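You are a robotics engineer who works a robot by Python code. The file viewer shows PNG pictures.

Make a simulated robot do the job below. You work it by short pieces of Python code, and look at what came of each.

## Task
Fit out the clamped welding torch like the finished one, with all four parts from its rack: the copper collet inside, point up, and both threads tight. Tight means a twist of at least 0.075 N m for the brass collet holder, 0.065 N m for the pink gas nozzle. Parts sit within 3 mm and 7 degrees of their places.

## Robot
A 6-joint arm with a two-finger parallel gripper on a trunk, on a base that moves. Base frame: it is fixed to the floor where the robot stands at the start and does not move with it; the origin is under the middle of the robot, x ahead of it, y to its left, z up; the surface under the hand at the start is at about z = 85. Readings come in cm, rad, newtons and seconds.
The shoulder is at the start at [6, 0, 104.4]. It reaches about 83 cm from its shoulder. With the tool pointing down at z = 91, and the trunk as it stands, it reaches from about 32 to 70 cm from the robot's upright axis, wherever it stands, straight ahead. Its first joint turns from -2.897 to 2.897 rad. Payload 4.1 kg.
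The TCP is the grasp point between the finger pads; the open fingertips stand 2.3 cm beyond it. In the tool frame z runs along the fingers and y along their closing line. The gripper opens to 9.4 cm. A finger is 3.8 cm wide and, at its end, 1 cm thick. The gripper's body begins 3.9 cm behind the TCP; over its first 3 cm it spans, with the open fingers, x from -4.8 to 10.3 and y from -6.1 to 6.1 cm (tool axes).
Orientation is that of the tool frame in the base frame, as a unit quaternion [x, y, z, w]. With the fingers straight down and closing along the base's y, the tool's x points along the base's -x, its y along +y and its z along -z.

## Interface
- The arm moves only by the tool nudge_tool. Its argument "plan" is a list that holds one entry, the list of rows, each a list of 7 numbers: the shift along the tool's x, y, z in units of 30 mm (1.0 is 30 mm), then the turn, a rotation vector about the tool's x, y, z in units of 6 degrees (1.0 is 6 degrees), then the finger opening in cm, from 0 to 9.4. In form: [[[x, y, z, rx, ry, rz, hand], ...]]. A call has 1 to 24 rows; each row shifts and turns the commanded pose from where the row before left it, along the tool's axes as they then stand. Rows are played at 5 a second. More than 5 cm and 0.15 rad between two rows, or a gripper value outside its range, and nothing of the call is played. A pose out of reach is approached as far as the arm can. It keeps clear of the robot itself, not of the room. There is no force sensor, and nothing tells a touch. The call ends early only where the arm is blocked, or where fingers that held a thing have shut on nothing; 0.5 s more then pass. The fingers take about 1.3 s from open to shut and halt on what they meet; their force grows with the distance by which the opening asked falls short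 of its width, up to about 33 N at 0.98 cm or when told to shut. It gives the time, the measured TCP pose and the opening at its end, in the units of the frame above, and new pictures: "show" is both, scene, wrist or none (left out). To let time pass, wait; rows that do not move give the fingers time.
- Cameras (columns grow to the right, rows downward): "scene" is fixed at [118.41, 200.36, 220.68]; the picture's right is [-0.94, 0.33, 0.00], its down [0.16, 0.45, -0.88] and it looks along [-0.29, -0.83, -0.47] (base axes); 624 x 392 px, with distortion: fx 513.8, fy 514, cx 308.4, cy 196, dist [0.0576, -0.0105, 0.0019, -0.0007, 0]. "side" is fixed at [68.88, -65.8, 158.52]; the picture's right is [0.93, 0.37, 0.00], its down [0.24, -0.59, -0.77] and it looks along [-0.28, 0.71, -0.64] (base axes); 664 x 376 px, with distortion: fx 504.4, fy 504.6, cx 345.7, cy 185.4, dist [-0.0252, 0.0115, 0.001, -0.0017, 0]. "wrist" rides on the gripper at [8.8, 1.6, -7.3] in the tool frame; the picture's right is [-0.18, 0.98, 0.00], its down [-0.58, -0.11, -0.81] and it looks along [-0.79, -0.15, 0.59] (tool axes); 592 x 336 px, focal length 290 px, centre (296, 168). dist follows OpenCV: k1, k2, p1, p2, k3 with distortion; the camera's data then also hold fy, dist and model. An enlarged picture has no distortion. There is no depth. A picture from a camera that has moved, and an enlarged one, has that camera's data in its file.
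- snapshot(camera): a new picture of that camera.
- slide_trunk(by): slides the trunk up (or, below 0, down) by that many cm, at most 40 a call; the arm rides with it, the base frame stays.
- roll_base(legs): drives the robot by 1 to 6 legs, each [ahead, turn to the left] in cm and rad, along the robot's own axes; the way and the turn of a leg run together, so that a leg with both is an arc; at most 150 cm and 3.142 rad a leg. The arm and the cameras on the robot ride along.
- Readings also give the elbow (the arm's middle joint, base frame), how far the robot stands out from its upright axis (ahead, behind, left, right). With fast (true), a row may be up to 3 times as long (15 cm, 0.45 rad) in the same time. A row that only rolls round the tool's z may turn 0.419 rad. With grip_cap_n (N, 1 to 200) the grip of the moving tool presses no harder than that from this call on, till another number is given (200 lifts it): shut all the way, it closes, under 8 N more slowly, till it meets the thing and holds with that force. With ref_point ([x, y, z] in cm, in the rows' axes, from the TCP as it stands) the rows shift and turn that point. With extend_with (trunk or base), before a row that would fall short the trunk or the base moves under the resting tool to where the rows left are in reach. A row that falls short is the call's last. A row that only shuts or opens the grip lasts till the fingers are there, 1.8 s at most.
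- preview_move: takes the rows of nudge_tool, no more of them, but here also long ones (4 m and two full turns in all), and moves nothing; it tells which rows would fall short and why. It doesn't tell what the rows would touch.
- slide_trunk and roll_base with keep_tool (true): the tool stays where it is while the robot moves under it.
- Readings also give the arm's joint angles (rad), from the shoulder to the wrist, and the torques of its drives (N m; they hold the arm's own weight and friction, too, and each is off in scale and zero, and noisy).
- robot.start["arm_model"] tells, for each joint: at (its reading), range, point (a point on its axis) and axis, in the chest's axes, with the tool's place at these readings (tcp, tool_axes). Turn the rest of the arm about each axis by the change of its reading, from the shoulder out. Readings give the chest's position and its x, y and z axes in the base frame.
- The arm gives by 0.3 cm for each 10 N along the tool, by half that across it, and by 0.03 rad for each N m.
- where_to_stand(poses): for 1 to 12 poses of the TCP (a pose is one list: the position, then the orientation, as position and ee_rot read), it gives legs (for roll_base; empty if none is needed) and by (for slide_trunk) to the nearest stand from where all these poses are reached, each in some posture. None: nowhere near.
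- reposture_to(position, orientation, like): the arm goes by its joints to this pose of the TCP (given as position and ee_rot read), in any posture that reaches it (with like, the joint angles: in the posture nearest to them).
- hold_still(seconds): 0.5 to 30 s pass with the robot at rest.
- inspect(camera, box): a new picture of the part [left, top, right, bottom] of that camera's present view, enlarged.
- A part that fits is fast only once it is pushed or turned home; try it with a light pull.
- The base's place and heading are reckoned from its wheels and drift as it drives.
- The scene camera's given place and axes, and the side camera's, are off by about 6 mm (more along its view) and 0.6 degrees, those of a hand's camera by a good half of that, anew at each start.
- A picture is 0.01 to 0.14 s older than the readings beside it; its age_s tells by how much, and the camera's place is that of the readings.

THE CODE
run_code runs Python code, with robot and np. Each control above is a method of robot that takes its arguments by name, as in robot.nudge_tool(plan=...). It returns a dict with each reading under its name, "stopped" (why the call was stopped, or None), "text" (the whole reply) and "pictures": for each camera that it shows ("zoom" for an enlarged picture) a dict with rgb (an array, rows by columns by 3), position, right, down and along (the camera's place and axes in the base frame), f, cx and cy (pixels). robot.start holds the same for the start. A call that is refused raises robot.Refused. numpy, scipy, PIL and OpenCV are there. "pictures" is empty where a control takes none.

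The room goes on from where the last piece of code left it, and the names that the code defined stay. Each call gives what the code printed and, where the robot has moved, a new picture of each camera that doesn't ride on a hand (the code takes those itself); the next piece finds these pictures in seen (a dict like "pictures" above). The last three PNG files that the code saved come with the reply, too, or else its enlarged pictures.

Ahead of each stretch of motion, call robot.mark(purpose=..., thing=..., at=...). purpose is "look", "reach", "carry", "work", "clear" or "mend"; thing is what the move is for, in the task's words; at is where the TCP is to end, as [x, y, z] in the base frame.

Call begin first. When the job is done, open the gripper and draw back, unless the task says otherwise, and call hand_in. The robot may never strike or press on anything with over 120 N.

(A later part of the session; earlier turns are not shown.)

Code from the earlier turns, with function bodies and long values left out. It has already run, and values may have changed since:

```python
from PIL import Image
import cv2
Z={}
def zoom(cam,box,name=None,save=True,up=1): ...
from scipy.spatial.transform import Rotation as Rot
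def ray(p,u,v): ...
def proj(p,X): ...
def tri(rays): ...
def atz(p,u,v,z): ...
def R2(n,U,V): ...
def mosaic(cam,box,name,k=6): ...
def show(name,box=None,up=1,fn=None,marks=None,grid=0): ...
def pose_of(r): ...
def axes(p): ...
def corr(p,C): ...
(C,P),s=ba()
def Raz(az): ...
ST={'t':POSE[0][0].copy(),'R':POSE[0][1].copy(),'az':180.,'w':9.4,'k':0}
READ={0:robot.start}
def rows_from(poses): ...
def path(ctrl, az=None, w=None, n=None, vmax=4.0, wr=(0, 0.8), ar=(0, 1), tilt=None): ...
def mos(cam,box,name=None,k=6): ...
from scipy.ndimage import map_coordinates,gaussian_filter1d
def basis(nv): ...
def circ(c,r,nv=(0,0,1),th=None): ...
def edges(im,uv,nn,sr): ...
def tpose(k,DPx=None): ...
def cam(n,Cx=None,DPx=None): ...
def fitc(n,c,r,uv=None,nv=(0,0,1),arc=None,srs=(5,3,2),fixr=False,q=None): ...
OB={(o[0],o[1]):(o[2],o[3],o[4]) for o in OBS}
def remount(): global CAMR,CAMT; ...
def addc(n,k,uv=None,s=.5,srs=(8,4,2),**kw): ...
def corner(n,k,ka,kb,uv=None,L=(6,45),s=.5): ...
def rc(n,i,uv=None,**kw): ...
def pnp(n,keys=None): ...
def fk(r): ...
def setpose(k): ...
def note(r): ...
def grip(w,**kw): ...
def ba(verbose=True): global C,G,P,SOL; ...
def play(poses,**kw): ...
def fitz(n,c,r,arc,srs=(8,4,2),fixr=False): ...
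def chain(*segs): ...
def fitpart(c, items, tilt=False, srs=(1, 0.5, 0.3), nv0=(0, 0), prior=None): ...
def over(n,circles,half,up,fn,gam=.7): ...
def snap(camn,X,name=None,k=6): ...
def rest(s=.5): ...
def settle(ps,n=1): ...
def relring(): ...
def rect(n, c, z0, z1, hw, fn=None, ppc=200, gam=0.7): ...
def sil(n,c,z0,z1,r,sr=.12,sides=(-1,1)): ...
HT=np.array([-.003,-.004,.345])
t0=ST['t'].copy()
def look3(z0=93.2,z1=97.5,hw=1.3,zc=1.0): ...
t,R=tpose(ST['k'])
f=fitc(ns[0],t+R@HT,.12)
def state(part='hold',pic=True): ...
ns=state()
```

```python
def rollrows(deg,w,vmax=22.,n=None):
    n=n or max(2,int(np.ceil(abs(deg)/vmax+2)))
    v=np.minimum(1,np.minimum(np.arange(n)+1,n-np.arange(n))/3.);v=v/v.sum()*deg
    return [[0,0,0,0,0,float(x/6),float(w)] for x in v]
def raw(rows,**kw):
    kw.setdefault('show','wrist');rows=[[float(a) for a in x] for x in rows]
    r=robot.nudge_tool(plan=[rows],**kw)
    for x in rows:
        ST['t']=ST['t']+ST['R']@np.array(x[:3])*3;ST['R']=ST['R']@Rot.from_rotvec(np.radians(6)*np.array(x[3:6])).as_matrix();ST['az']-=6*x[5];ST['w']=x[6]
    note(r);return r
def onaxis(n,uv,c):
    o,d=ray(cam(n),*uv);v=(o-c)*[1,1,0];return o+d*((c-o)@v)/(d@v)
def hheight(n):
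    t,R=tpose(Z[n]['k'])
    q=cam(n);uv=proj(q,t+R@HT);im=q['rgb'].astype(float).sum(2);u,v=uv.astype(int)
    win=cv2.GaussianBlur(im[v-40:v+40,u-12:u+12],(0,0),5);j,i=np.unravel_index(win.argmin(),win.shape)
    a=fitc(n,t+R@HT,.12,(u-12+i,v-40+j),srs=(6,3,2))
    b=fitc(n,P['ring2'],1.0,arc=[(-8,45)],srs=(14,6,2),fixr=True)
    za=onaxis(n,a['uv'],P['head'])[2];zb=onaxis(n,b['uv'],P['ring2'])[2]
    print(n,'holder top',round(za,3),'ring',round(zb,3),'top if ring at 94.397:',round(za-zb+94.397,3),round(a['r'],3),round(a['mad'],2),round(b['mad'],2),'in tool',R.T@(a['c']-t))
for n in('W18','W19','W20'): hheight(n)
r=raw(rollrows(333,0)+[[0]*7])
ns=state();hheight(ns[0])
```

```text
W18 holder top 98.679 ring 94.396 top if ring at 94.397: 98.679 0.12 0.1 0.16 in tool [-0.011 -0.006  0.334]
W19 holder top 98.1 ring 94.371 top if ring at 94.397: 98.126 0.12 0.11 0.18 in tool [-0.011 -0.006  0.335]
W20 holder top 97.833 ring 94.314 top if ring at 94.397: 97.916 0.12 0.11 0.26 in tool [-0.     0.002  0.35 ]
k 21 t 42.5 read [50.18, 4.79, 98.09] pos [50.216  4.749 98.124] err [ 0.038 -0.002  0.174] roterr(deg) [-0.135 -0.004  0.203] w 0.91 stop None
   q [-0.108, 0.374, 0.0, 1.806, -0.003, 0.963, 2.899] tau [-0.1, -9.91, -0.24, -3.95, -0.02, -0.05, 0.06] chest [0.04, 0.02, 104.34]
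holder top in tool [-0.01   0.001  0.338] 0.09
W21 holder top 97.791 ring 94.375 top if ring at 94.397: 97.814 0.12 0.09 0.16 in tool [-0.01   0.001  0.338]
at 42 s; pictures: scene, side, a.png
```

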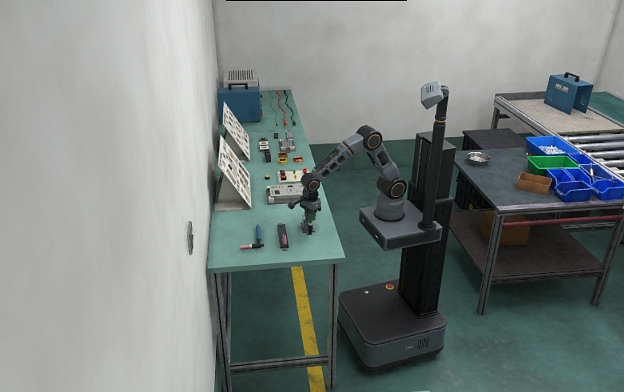

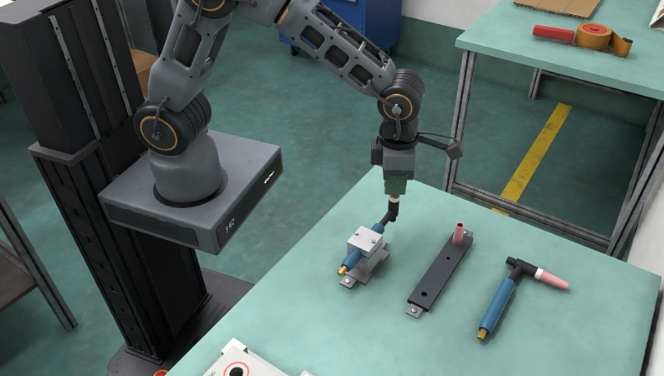

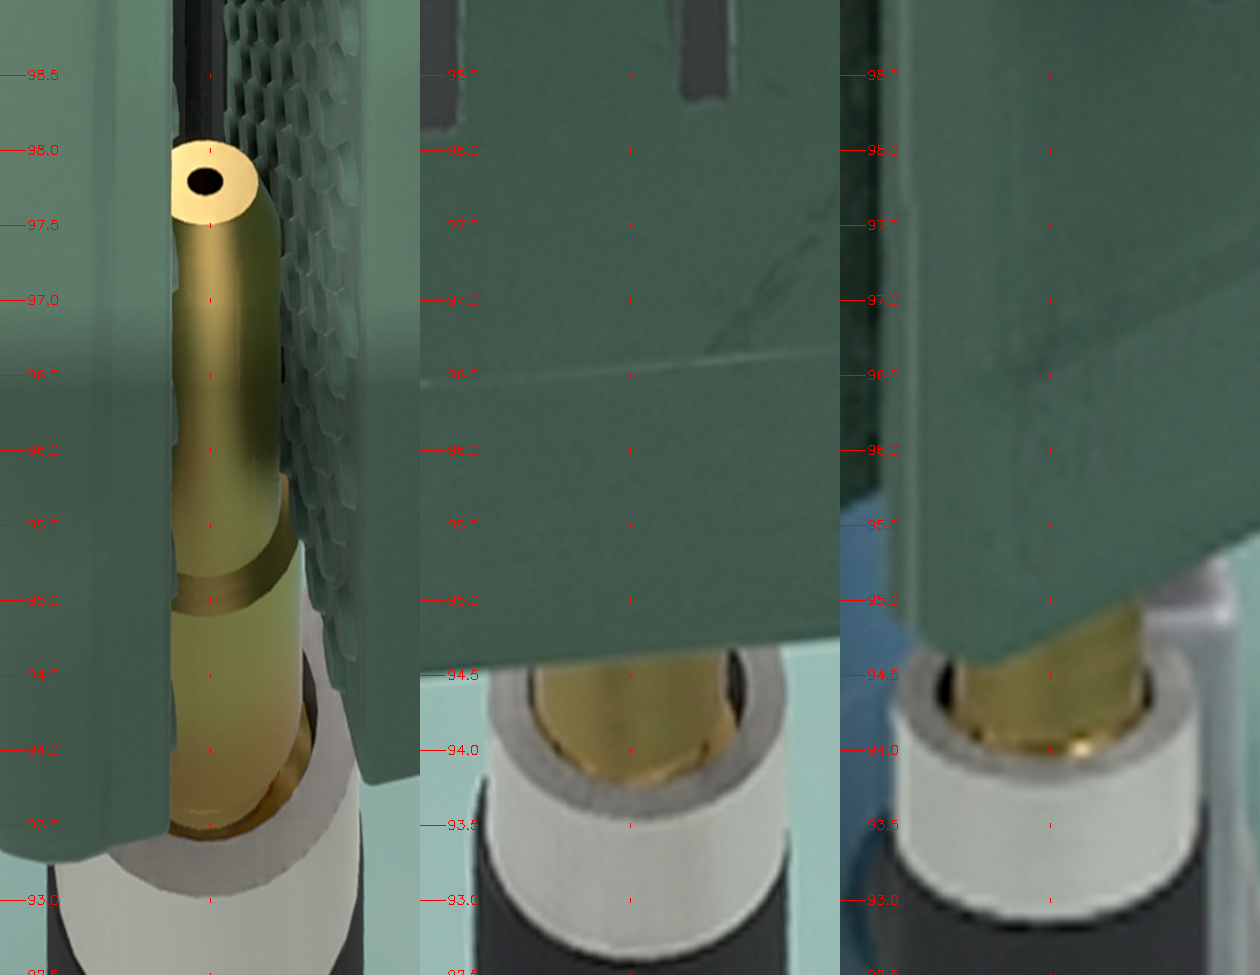

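```python
def stroke(up,down,wo,deg=333,back=None,**kw):
    r=raw(([[0,0,-up/3,0,0,0,0]] if up else [])+[[0]*6+[wo]]+rollrows(-(back or deg),wo))
    assert r['stopped'] is None
    return raw([[0]*7]+([[0,0,down/3,0,0,0,0]] if down else [])+rollrows(deg,0)+[[0]*7],**kw)
r=stroke(.26,.12,1.8)
ns=state();hheight(ns[0])
```

```text
k 22 t 47.2 read [50.18, 4.84, 98.11] pos [50.186  4.812 98.13 ] err [ 0.008  0.061 -0.08 ] roterr(deg) [-0.223  0.159  0.259] w 1.81 stop None
   q [-0.11, 0.374, 0.0, 1.805, -0.003, 0.965, -2.911] tau [-0.08, -10.82, -0.07, -4.88, -0.09, 0.06, 0.05] chest [0.06, 0.03, 104.35]
k 23 t 52.2 read [50.17, 4.71, 97.99] pos [50.188  4.722 98.021] err [ 0.01  -0.029 -0.069] roterr(deg) [-0.045  0.157  0.076] w 0.92 stop None
   q [-0.106, 0.375, 0.0, 1.806, 0.0, 0.963, 2.899] tau [-0.11, -11.03, -0.03, -4.92, -0.06, 0.03, 0.07] chest [0.06, 0.02, 104.35]
holder top in tool [-0.002 -0.005  0.346] 0.08
W23 holder top 97.702 ring 94.382 top if ring at 94.397: 97.717 0.12 0.08 0.23 in tool [-0.002 -0.005  0.346]
at 52 s; pictures: scene, side, a.png
```

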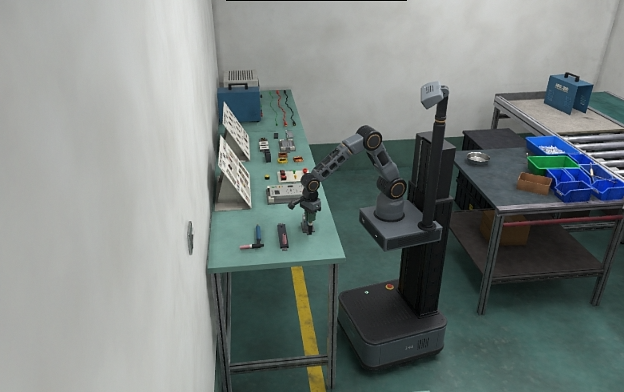

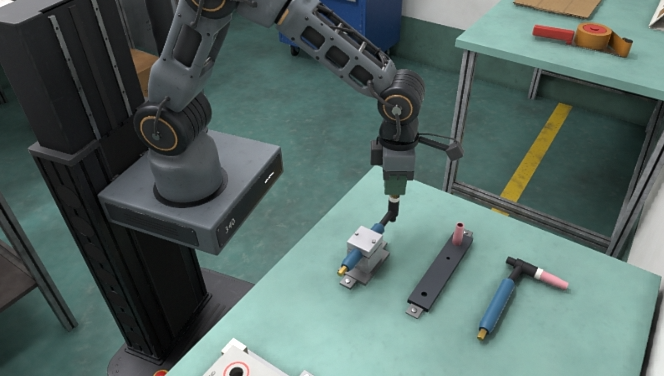

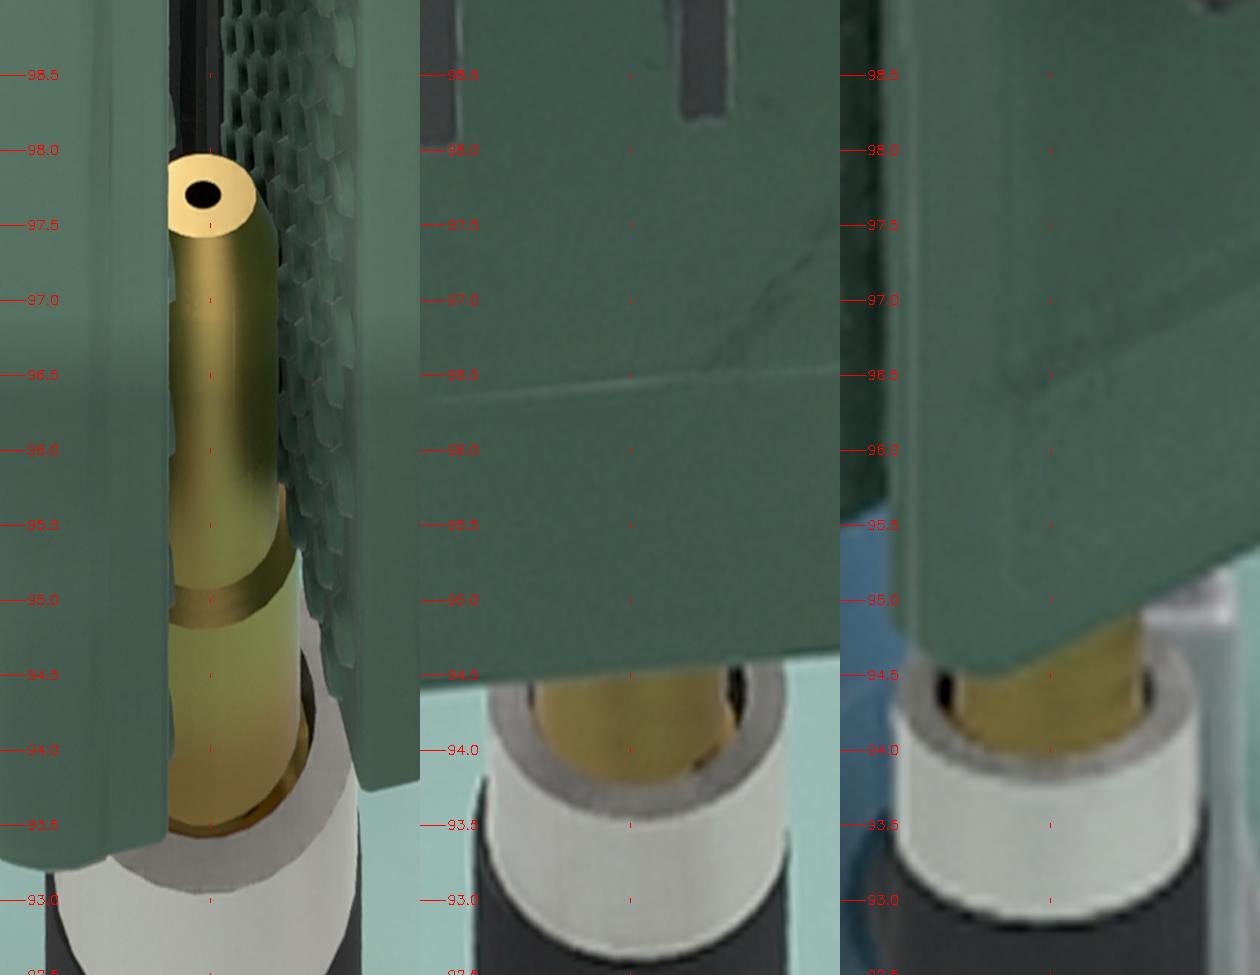

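```python
base7=np.array([READ[k]['joint torques'][6] for k in READ]);print(base7.mean(),base7.std())
r=stroke(0,.10,1.8,deg=240,back=333)
ns=state();hheight(ns[0])
```

```text
0.05666666666666667 0.019720265943665386
k 24 t 56.8 read [50.17, 4.85, 97.98] pos [50.194  4.798 97.983] err [ 0.016  0.047 -0.107] roterr(deg) [-0.12   0.091 -0.03 ] w 1.79 stop None
   q [-0.108, 0.377, 0.0, 1.806, -0.002, 0.962, -2.909] tau [-0.26, -11.25, -0.12, -4.92, -0.09, 0.07, 0.05] chest [0.06, 0.03, 104.35]
k 25 t 60.8 read [50.22, 4.78, 97.88] pos [50.22   4.769 97.886] err [ 0.042  0.018 -0.104] roterr(deg) [-0.064 -0.004 -0.133] w 0.94 stop None
   q [-0.108, 0.377, 0.0, 1.808, -0.002, 0.956, 1.281] tau [-0.06, -11.3, -0.15, -4.71, 0.06, 0.06, 0.04] chest [0.06, 0.02, 104.35]
holder top in tool [-0.036 -0.006  0.303] 0.11
W25 holder top 97.619 ring 94.35 top if ring at 94.397: 97.666 0.121 0.11 0.16 in tool [-0.036 -0.006  0.303]
at 61 s; pictures: scene, side, a.png
```

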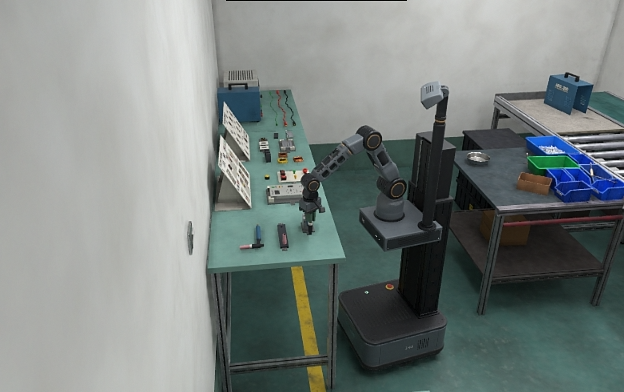

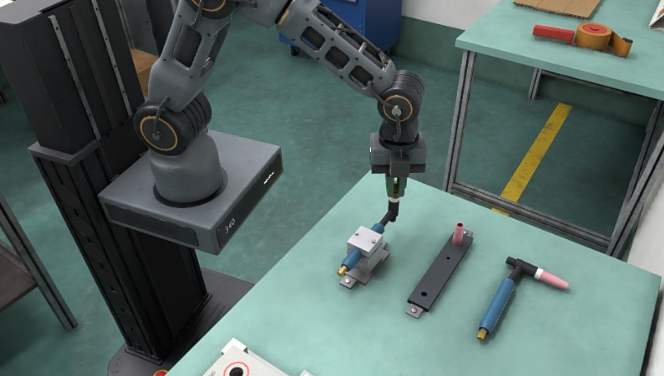

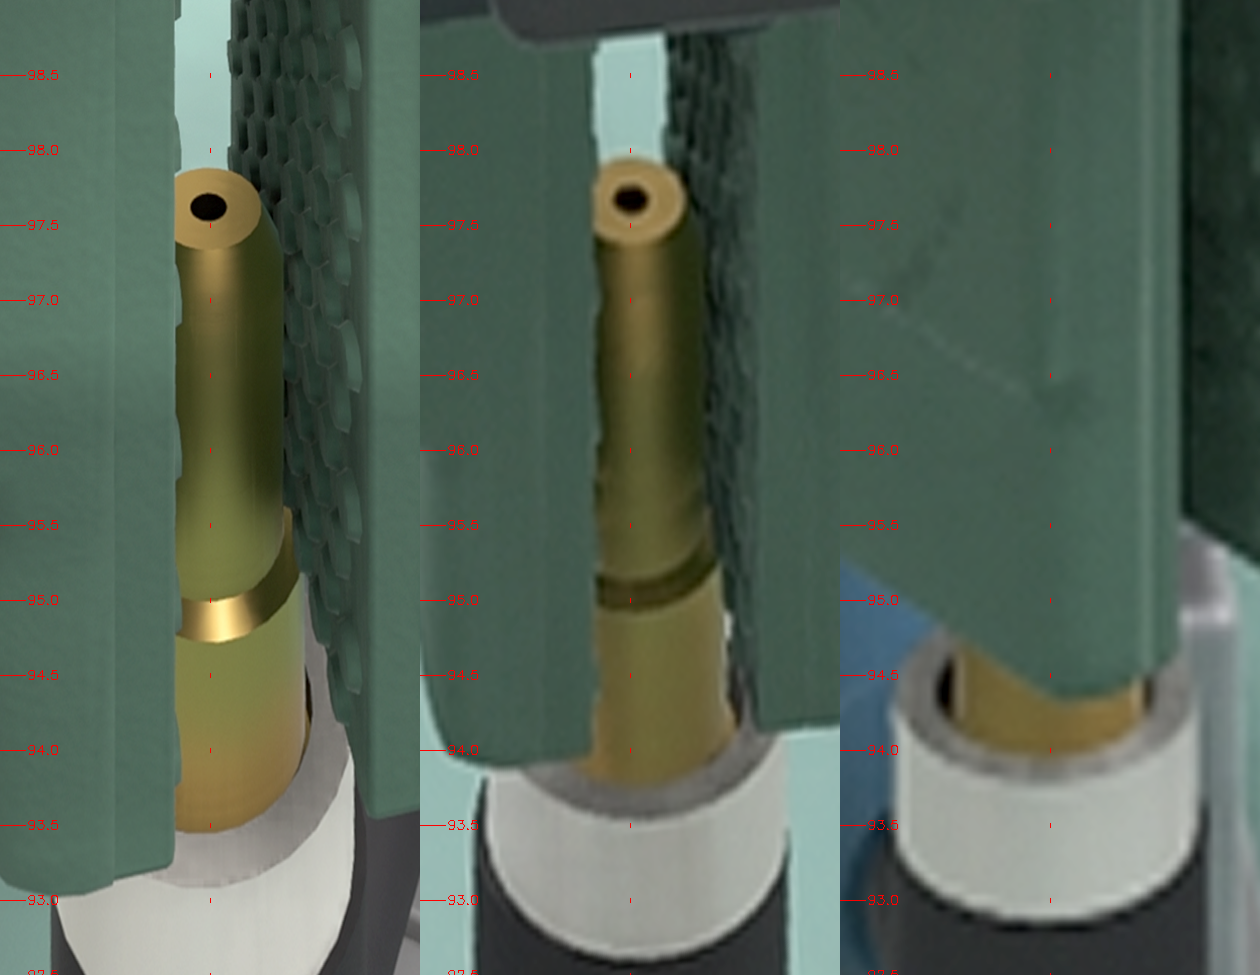

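```python
f=fitc('sz25',np.r_[P['head'][:2],97.66],.12,srs=(2,1.5));print('side',onaxis('sz25',f['uv'],P['head']))
r=raw(rollrows(93,0)+[[0]*7])
ns=state();hheight(ns[0])
```

```text
side [50.222  4.78  97.663]
k 26 t 62.5 read [50.19, 4.79, 97.85] pos [50.206  4.733 97.875] err [ 0.028 -0.018 -0.115] roterr(deg) [-0.02   0.062 -0.075] w 0.95 stop None
   q [-0.106, 0.377, 0.0, 1.808, 0.0, 0.958, 2.901] tau [0.05, -11.37, 0.01, -4.81, -0.1, 0.07, 0.07] chest [0.06, 0.02, 104.35]
holder top in tool [-0.035 -0.007  0.304] 0.12
W26 holder top 97.608 ring 94.377 top if ring at 94.397: 97.628 0.121 0.12 0.16 in tool [-0.035 -0.007  0.304]
at 62 s; pictures: scene, side, a.png
```

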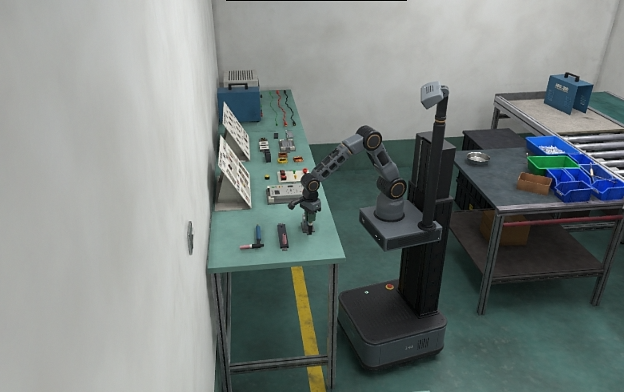

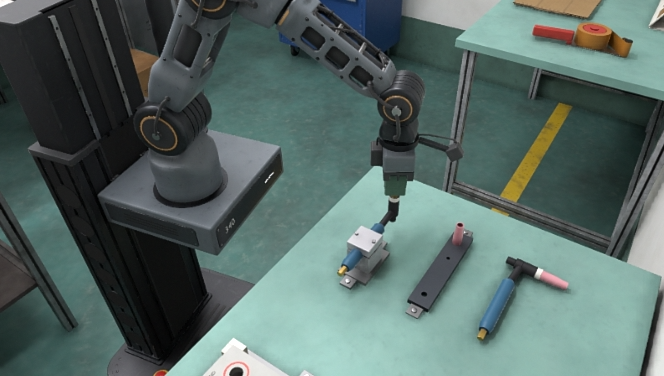

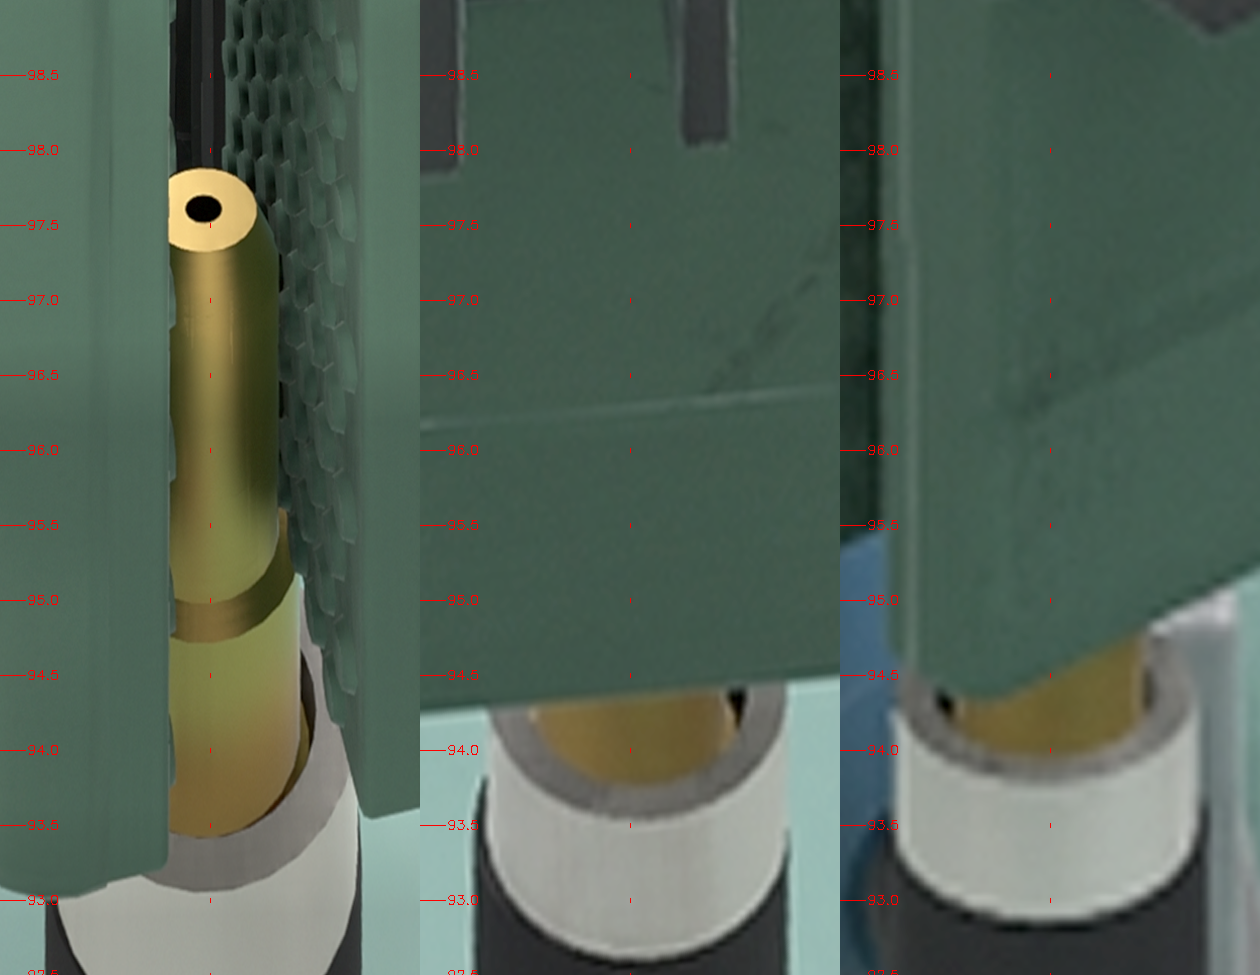

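```python
r=raw([[0]*6+[1.8],[0,0,-.1/3,0,0,-1,1.8]]+rollrows(-327,1.8))
r=raw([[0]*7,[0,0,.04/3,0,0,1,0]]+rollrows(114,0))
B7=.057
while r['joint torques'][6]-B7<.06 and r['joint angles'][6]<1.2 and r['stopped'] is None:
    r=raw(rollrows(45,0,n=3))
ns=state();hheight(ns[0])
```

```text
k 27 t 67.2 read [50.16, 4.79, 97.96] pos [50.202  4.736 98.01 ] err [ 0.024 -0.015 -0.08 ] roterr(deg) [0.182 0.047 0.33 ] w 1.81 stop None
   q [-0.106, 0.375, 0.0, 1.806, 0.003, 0.96, -2.92] tau [-0.14, -11.01, -0.14, -4.97, -0.18, 0.05, 0.05] chest [0.06, 0.02, 104.35]
k 28 t 70.4 read [50.18, 4.78, 97.92] pos [50.2    4.762 97.981] err [ 0.022  0.011 -0.069] roterr(deg) [-0.083 -0.151  0.01 ] w 0.91 stop None
   q [-0.108, 0.374, 0.0, 1.808, -0.002, 0.956, -0.815] tau [-0.09, -10.75, -0.21, -5.03, 0.0, 0.17, 0.06] chest [0.06, 0.02, 104.34]
k 29 t 71.3 read [50.19, 4.77, 97.91] pos [50.218  4.744 97.952] err [ 0.04  -0.007 -0.098] roterr(deg) [-0.153 -0.019 -0.041] w 0.91 stop None
   q [-0.108, 0.375, 0.0, 1.808, -0.003, 0.958, -0.028] tau [0.0, -10.94, -0.21, -4.84, 0.07, 0.11, 0.01] chest [0.06, 0.02, 104.35]
k 30 t 72.3 read [50.13, 4.88, 98.1] pos [50.173  4.835 98.015] err [-0.005  0.084 -0.035] roterr(deg) [-0.125  0.13  -0.091] w 0.91 stop None
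   q [-0.108, 0.377, 0.0, 1.806, -0.003, 0.96, 0.757] tau [0.03, -11.08, -0.11, -4.87, 0.05, 0.09, 0.05] chest [0.06, 0.02, 104.35]
k 31 t 73.3 read [50.12, 4.87, 98.08] pos [50.178  4.813 98.012] err [ 0.     0.062 -0.038] roterr(deg) [-0.008  0.225 -0.302] w 0.91 stop None
   q [-0.106, 0.377, 0.0, 1.806, 0.0, 0.962, 1.545] tau [0.05, -11.29, -0.01, -4.84, -0.01, 0.05, 0.01] chest [0.06, 0.02, 104.35]
holder top in tool [0.033 0.004 0.391] 0.08
W31 holder top 97.567 ring 94.378 top if ring at 94.397: 97.586 0.121 0.08 0.2 in tool [0.033 0.004 0.391]
at 73 s; pictures: scene, side, a.png
```

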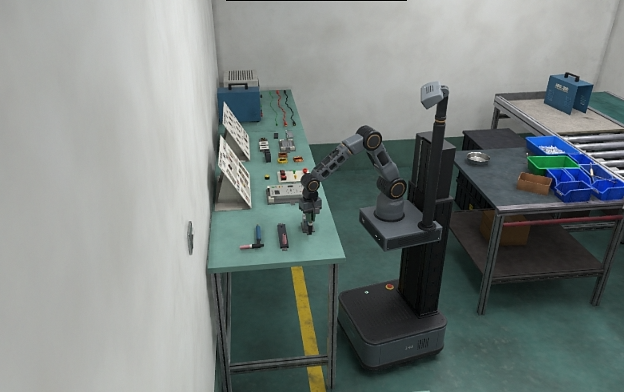

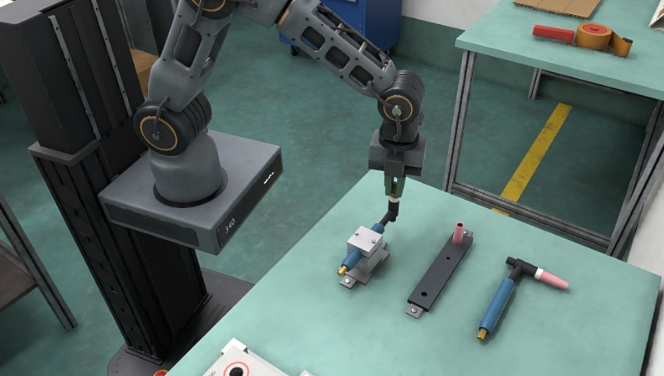

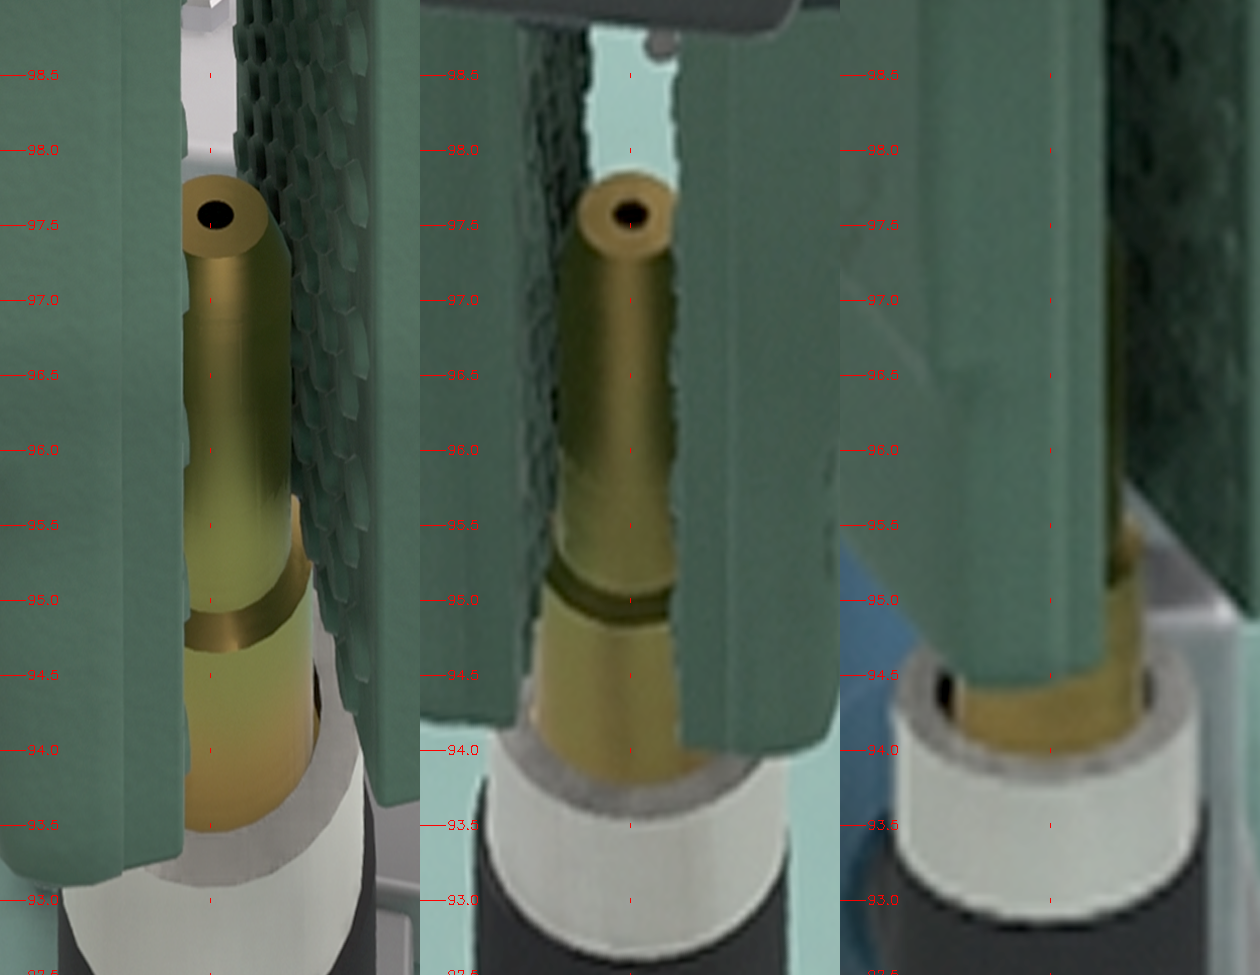

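```python
for n in('sz25','sz31'):
    f=fitc(n,np.r_[P['head'][:2],97.62],.12,srs=(3,2,1.5));b=fitc(n,P['ring2']-[0,0,.9],1.0,arc=[(-60,60)],srs=(2,1.5),fixr=True);print(n,onaxis(n,f['uv'],P['head']),onaxis(n,b['uv'],P['ring2']))
def facets(n,c,r,arc,Ns=(12,16,18,20,24,28,32)):
    f=fitc(n,c,r,arc=arc,srs=(10,4,2));q=cam(n);c=f['c'];r=f['r'];v=q['position']-c
    rel=np.radians(np.concatenate([np.arange(a,b,.5) for a,b in arc]));th=np.arctan2(v[1],v[0])+rel
    uvs=proj(q,circ(c,r,th=th));tg=proj(q,circ(c,r,th=th+1e-3))-uvs;tg/=np.linalg.norm(tg,axis=1)[:,None];nn=tg[:,::-1]*[1,-1]
    e,g=edges(q['rgb'],uvs,nn,2.5);dr=((proj(q,circ(c,r+.01,th=th))-uvs)*nn).sum(1)/.01;y=((e-uvs)*nn).sum(1)/dr
    y=y-gaussian_filter1d(y,30);y=y.clip(-.01,.01)
    out={N:(y*np.exp(1j*N*rel)).mean()*2 for N in Ns};N=max(out,key=lambda N:abs(out[N]))
    print(n,'r',round(r,3),'N',N,'amp',round(abs(out[N]),4),'next',round(sorted(np.abs(list(out.values())))[-2] if len(Ns)>1 else 0,4),'phase to hand',round(np.degrees(np.angle(out[N]))/N,2),'of',360/N)
for n in('W20','W21','W23','W25','W26','W31'):
    t,R=tpose(Z[n]['k']);facets(n,t+R@HT,.35,[(-40,220)])
```

```text
sz25 [50.222  4.78  97.663] [50.262  4.795 93.492]
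sz31 [50.223  4.78  97.565] [50.262  4.795 93.493]
W20 r 0.352 N 24 amp 0.0013 next 0.0004 phase to hand -5.6 of 15.0
W21 r 0.354 N 24 amp 0.0013 next 0.0004 phase to hand -4.65 of 15.0
W23 r 0.355 N 24 amp 0.0012 next 0.0004 phase to hand -7.47 of 15.0
W25 r 0.351 N 12 amp 0.0015 next 0.0014 phase to hand 5.54 of 30.0
W26 r 0.355 N 24 amp 0.0011 next 0.0003 phase to hand 5.29 of 15.0
W31 r 0.348 N 24 amp 0.0012 next 0.0008 phase to hand 4.72 of 15.0
at 73 s; pictures: none, as the robot has not moved
```

```python
r=raw(rollrows(77,0))
if abs(r['joint torques'][6]-B7)<.06:
    r=raw([[0]*6+[1.8]]+rollrows(-270,1.8))
    r=raw([[0]*7,[0,0,.04/3,0,0,1,0]]+rollrows(114,0))
    while abs(r['joint torques'][6]-B7)<.06 and r['joint angles'][6]<1.2 and r['stopped'] is None:
        r=raw(rollrows(30,0,n=2))
ns=state();hheight(ns[0]);t,R=tpose(ST['k']);facets(ns[0],t+R@HT-[0,0,.08],.35,[(-40,220)],Ns=(24,))
```

```text
k 32 t 74.9 read [50.09, 4.87, 98.06] pos [50.117  4.795 98.011] err [-0.061  0.044 -0.039] roterr(deg) [ 0.109 -0.039 -0.247] w 0.91 stop None
   q [-0.106, 0.375, 0.0, 1.808, 0.003, 0.958, 2.885] tau [-0.04, -11.21, -0.19, -4.73, -0.08, 0.1, 0.08] chest [0.06, 0.02, 104.35]
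k 33 t 78.9 read [50.14, 4.88, 98.07] pos [50.172  4.83  97.981] err [-0.006  0.079 -0.069] roterr(deg) [0.138 0.248 0.269] w 1.82 stop None
   q [-0.106, 0.379, 0.0, 1.805, 0.003, 0.962, -1.838] tau [-0.25, -10.87, -0.15, -4.92, -0.15, 0.09, 0.07] chest [0.06, 0.03, 104.35]
k 34 t 81.9 read [50.29, 4.73, 97.91] pos [50.232  4.755 97.933] err [ 0.054  0.004 -0.077] roterr(deg) [-0.187  0.044  0.05 ] w 0.95 stop None
   q [-0.108, 0.377, 0.0, 1.808, -0.003, 0.958, 0.267] tau [-0.08, -11.21, -0.18, -4.68, 0.05, 0.13, 0.13] chest [0.06, 0.02, 104.35]
holder top in tool [0.02  0.004 0.375] 0.1
W34 holder top 97.564 ring 94.459 top if ring at 94.397: 97.503 0.12 0.1 0.15 in tool [0.02  0.004 0.375]
W34 r 0.35 N 24 amp 0.0011 next 0 phase to hand -7.28 of 15.0
at 82 s; pictures: scene, side, a.png
```

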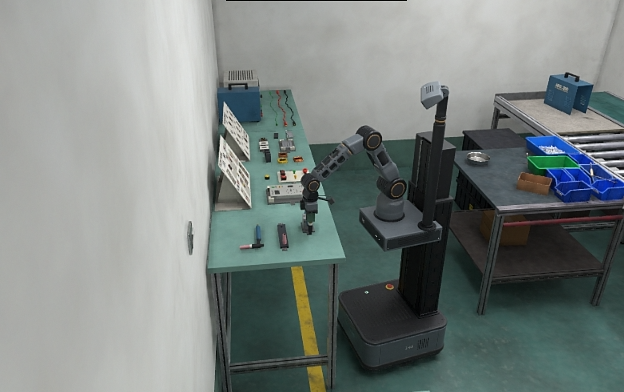

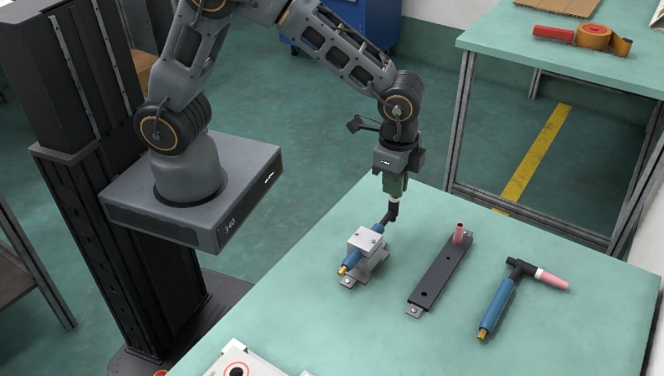

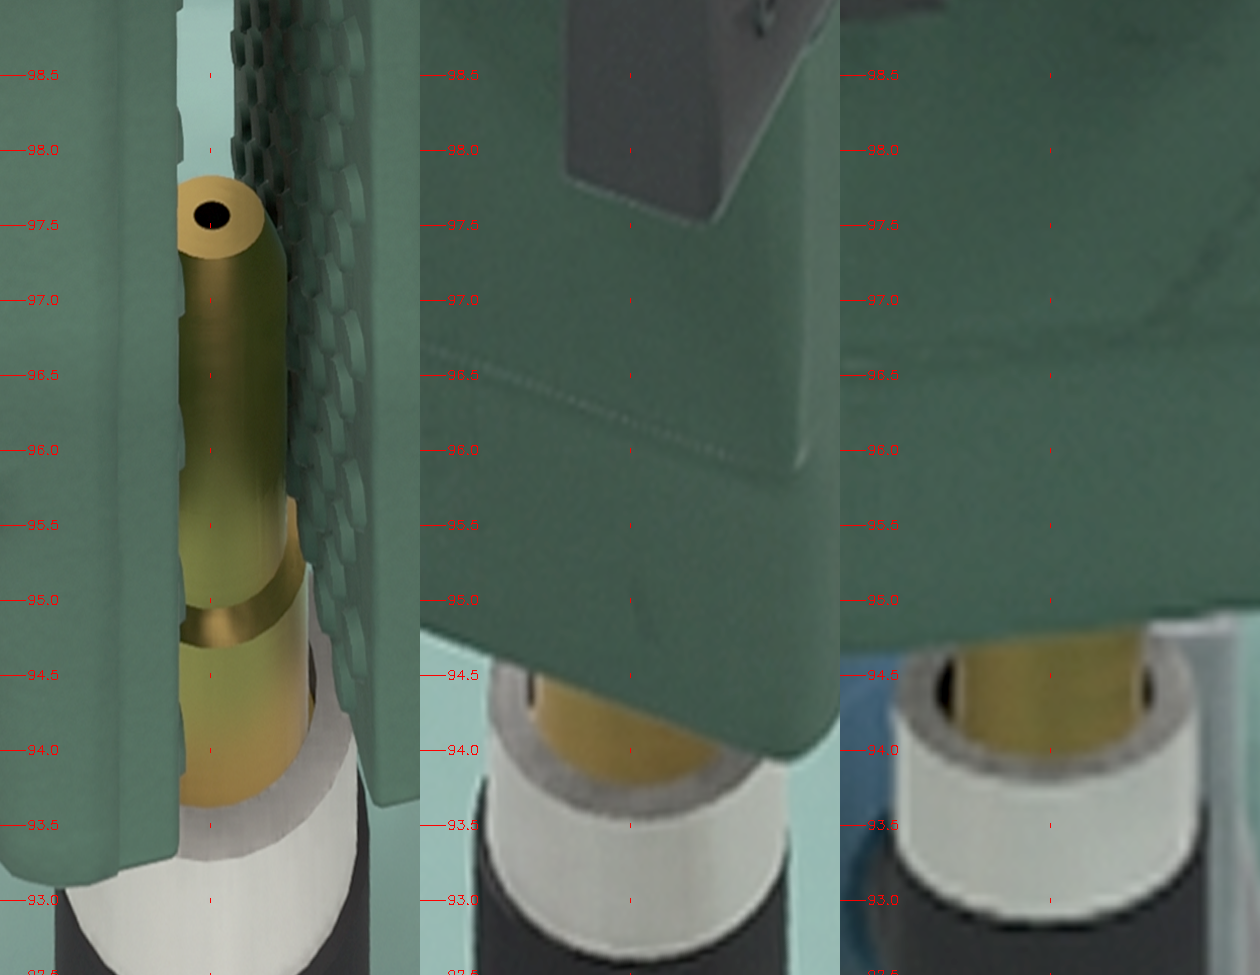

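```python
def tq(n=6):
    v=[robot.hold_still(seconds=.5)['joint torques'][6] for _ in range(n)];print('tau7',v,'net',round(np.mean(v)-B7,3));return np.mean(v)-B7
tq(5)
def hf():
    t,R=tpose(ST['k']);c=t+R@[.02,0,.375];n=snap('wrist',c);facets(n,c,.35,[(-40,220)],Ns=(24,));f=fitc(n,c,.12);print(R.T@(f['c']-t));return n
hf()
r=raw([[0,0,0,0,0,1,0],[0]*7]);tq(4);n=hf()
show(n,[196,68,396,268],3,'a')
```

```text
tau7 [0.06, 0.04, 0.08, 0.02, 0.06] net -0.005
wz34 r 0.348 N 24 amp 0.0011 next 0 phase to hand -6.99 of 15.0
[0.02  0.004 0.375]
k 35 t 85.0 read [50.28, 4.74, 97.91] pos [50.259  4.757 97.923] err [ 0.081  0.006 -0.087] roterr(deg) [-0.172  0.123 -0.106] w 0.93 stop None
   q [-0.108, 0.377, 0.0, 1.808, -0.003, 0.958, 0.374] tau [0.16, -10.87, -0.13, -4.79, 0.01, 0.13, 0.09] chest [0.06, 0.02, 104.35]
tau7 [0.06, 0.06, 0.06, 0.04] net -0.002
wz35 r 0.35 N 24 amp 0.0009 next 0 phase to hand -0.41 of 15.0
[0.016 0.005 0.371]
at 87 s; pictures: scene, side, a.png
```

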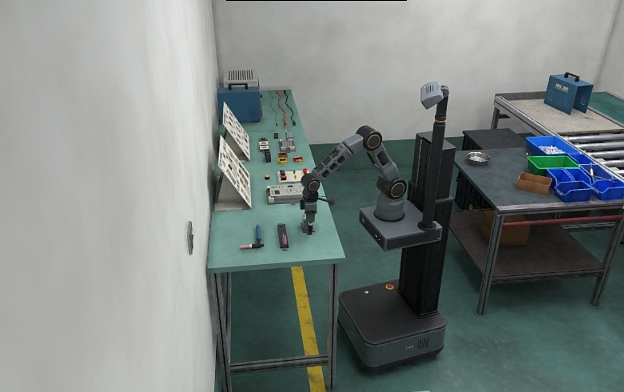

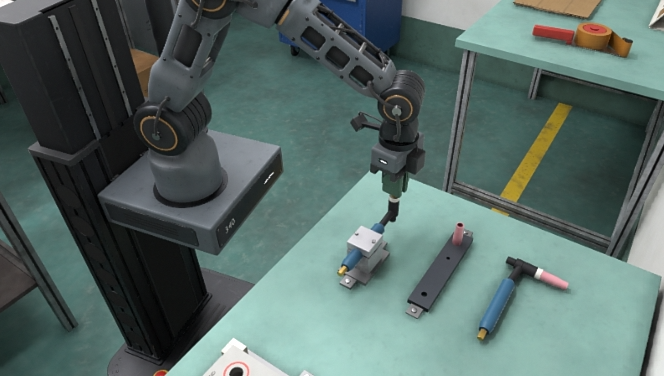

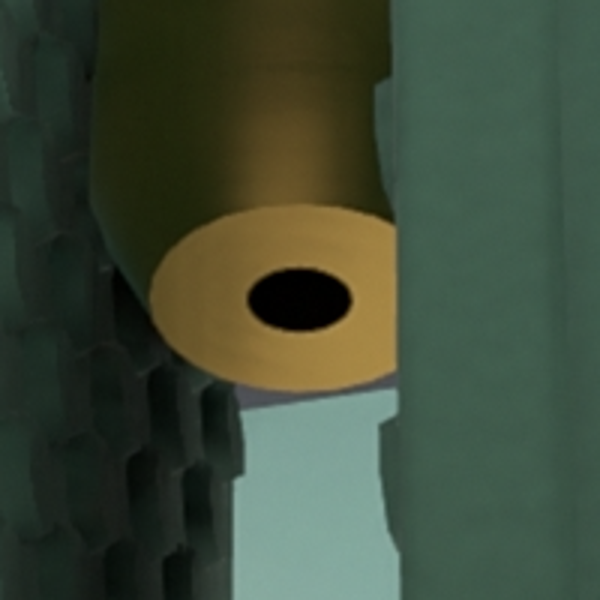

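```python
r=raw([[0]*7],grip_cap_n=200);hf()
r=raw([[0,0,0,0,0,10/6,0]]*3);n=hf();tq(2)
show(n,[196,68,396,268],3,'a')
```

```text
k 36 t 87.5 read [50.28, 4.74, 97.91] pos [50.258  4.757 97.921] err [ 0.08   0.006 -0.089] roterr(deg) [-0.171  0.122 -0.129] w 0.92 stop None
   q [-0.108, 0.377, 0.0, 1.808, -0.003, 0.958, 0.375] tau [0.08, -10.94, -0.21, -4.98, -0.01, 0.14, 0.05] chest [0.06, 0.02, 104.35]
wz36 r 0.351 N 24 amp 0.0012 next 0 phase to hand -0.34 of 15.0
[0.016 0.005 0.371]
k 37 t 88.5 read [50.28, 4.75, 97.91] pos [50.231  4.79  97.925] err [ 0.053  0.039 -0.085] roterr(deg) [-0.078  0.206  0.126] w 0.92 stop None
   q [-0.108, 0.377, 0.0, 1.806, 0.0, 0.96, 0.892] tau [0.34, -11.06, -0.29, -4.85, 0.09, 0.08, 0.11] chest [0.06, 0.02, 104.35]
wz37 r 0.35 N 24 amp 0.0009 next 0 phase to hand -5.72 of 15.0
[0.01  0.007 0.364]
tau7 [0.06, 0.08] net 0.013
at 89 s; pictures: scene, side, a.png
```

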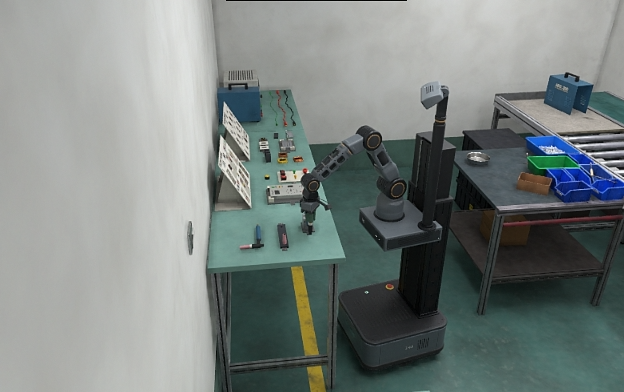

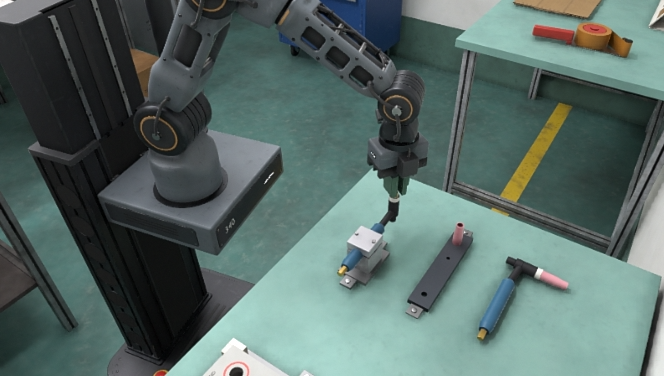

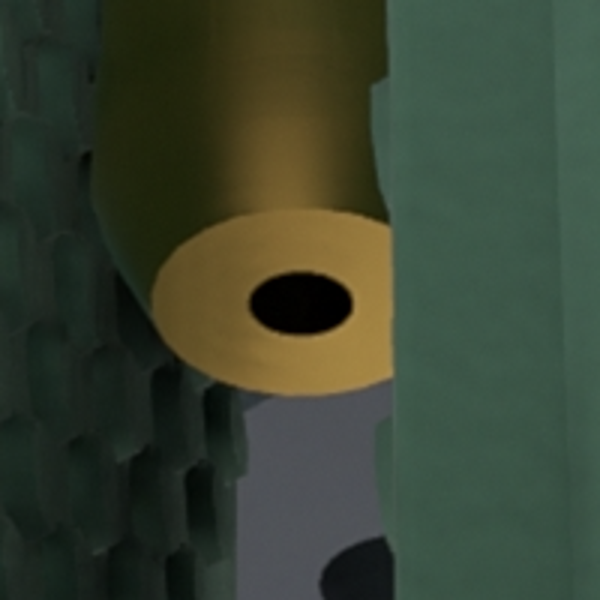

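```python
r=raw([[0,0,0,0,0,11/6,0]]*2);n=hf()
r=raw([[0]*7],grip_cap_n=10);hf()
r=raw([[0,0,-.2/3,0,0,0,0]]*2+[[0]*7]);n=hf()
v=np.array([robot.hold_still(seconds=.5)['joint torques'] for _ in range(2)]);print(v.mean(0))
show(n,[196,68,396,268],3,'a')
```

```text
k 38 t 90.2 read [50.29, 4.74, 97.9] pos [50.248  4.783 97.909] err [ 0.07   0.032 -0.101] roterr(deg) [0.072 0.088 0.04 ] w 0.91 stop None
   q [-0.106, 0.377, 0.0, 1.808, 0.002, 0.958, 1.276] tau [0.49, -11.07, -0.23, -4.73, -0.01, 0.12, 0.14] chest [0.06, 0.03, 104.35]
wz38 r 0.347 N 24 amp 0.0007 next 0 phase to hand 2.47 of 15.0
[0.012 0.009 0.367]
k 39 t 90.9 read [50.29, 4.74, 97.9] pos [50.246  4.783 97.909] err [ 0.068  0.032 -0.101] roterr(deg) [0.07  0.086 0.047] w 0.93 stop None
   q [-0.106, 0.377, 0.0, 1.808, 0.002, 0.958, 1.276] tau [0.22, -11.07, -0.08, -4.88, -0.04, 0.12, 0.07] chest [0.06, 0.03, 104.35]
wz39 r 0.347 N 24 amp 0.0005 next 0 phase to hand 1.24 of 15.0
[0.012 0.009 0.367]
k 40 t 91.6 read [50.29, 4.74, 97.95] pos [50.231  4.781 97.964] err [ 0.053  0.03  -0.446] roterr(deg) [0.055 0.218 0.09 ] w 0.93 stop None
   q [-0.106, 0.375, 0.0, 1.808, 0.002, 0.962, 1.274] tau [-0.13, -13.66, -0.21, -6.88, -0.08, 0.2, 0.09] chest [0.11, 0.02, 104.33]
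wz40 r 0.348 N 24 amp 0.001 next 0 phase to hand 1.9 of 15.0
[0.026 0.01  0.385]
[  0.12  -14.16   -0.175  -7.015  -0.03   -0.01    0.075]
at 93 s; pictures: scene, side, a.png
```

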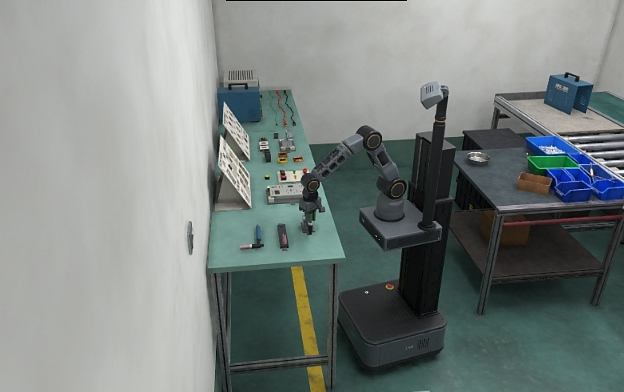

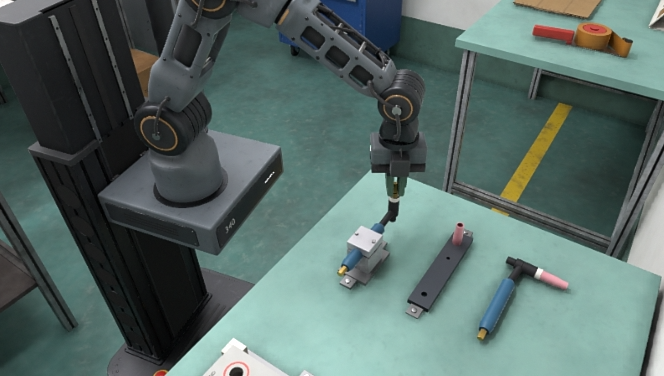

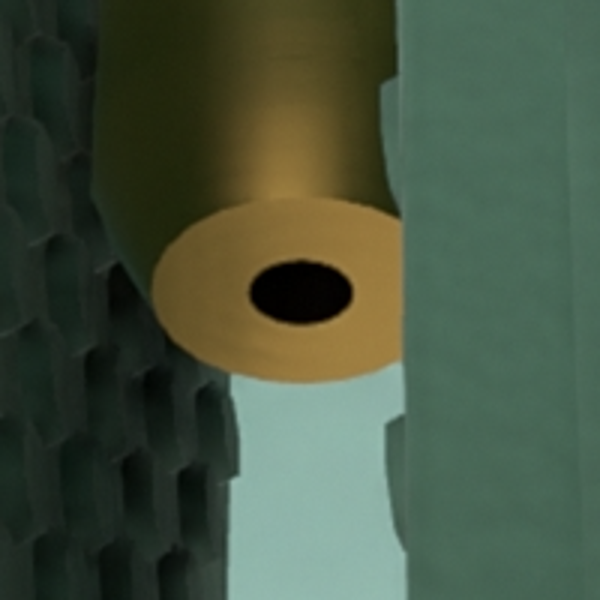

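```python
robot.mark(purpose='clear',thing='brass collet holder',at=[50.2,4.8,101])
r=raw([[0]*6+[2.0]],grip_cap_n=16)
print(ST['az'],np.degrees(Rot.from_matrix(ST['R']@Raz(ST['az']).T).as_rotvec()))
robot.mark(purpose='reach',thing='pink gas nozzle',at=[63.27,5.32,89.6])
x,y,z=ST['t'];X,Y=P['noz'][0]-.045,P['noz'][1]-.02;print(P['noz'])
ps=path([[x,y,101],[x,y,103.5],[X,Y,102.5],[X,Y,94],[X,Y,89.64]],az=238,w=3.2,wr=(.2,.7),ar=(0,.9),vmax=3)
print(len(ps))
r=play(settle(ps))
n=mos('wrist',[100,20,500,215]);show(n,up=.5);n=mos('side',[360,165,500,290]);show(n,up=1.3)
```

```text
k 41 t 93.4 read [50.22, 4.66, 98.34] pos [50.206  4.663 98.385] err [ 0.028 -0.088 -0.025] roterr(deg) [0.091 0.069 0.086] w 2.03 stop None
   q [-0.105, 0.37, 0.0, 1.803, 0.002, 0.97, 1.272] tau [-0.08, -10.75, -0.18, -4.8, -0.07, 0.12, 0.09] chest [0.07, 0.03, 104.36]
113.00000000000011 [ 0.  0. -0.]
[63.27   5.318 90.687]
23
k 42 t 98.4 read [63.11, 5.33, 89.5] pos [63.145  5.353 89.535] err [-0.08   0.054 -0.105] roterr(deg) [0.013 0.086 0.032] w 3.23 stop None
   q [-0.093, 0.892, 0.0, 1.208, 0.0, 1.044, -0.92] tau [0.21, -15.28, -0.08, -5.07, -0.06, 0.07, 0.09] chest [0.06, 0.03, 104.35]
at 98 s; pictures: scene, side, W42.png, S42.png
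```

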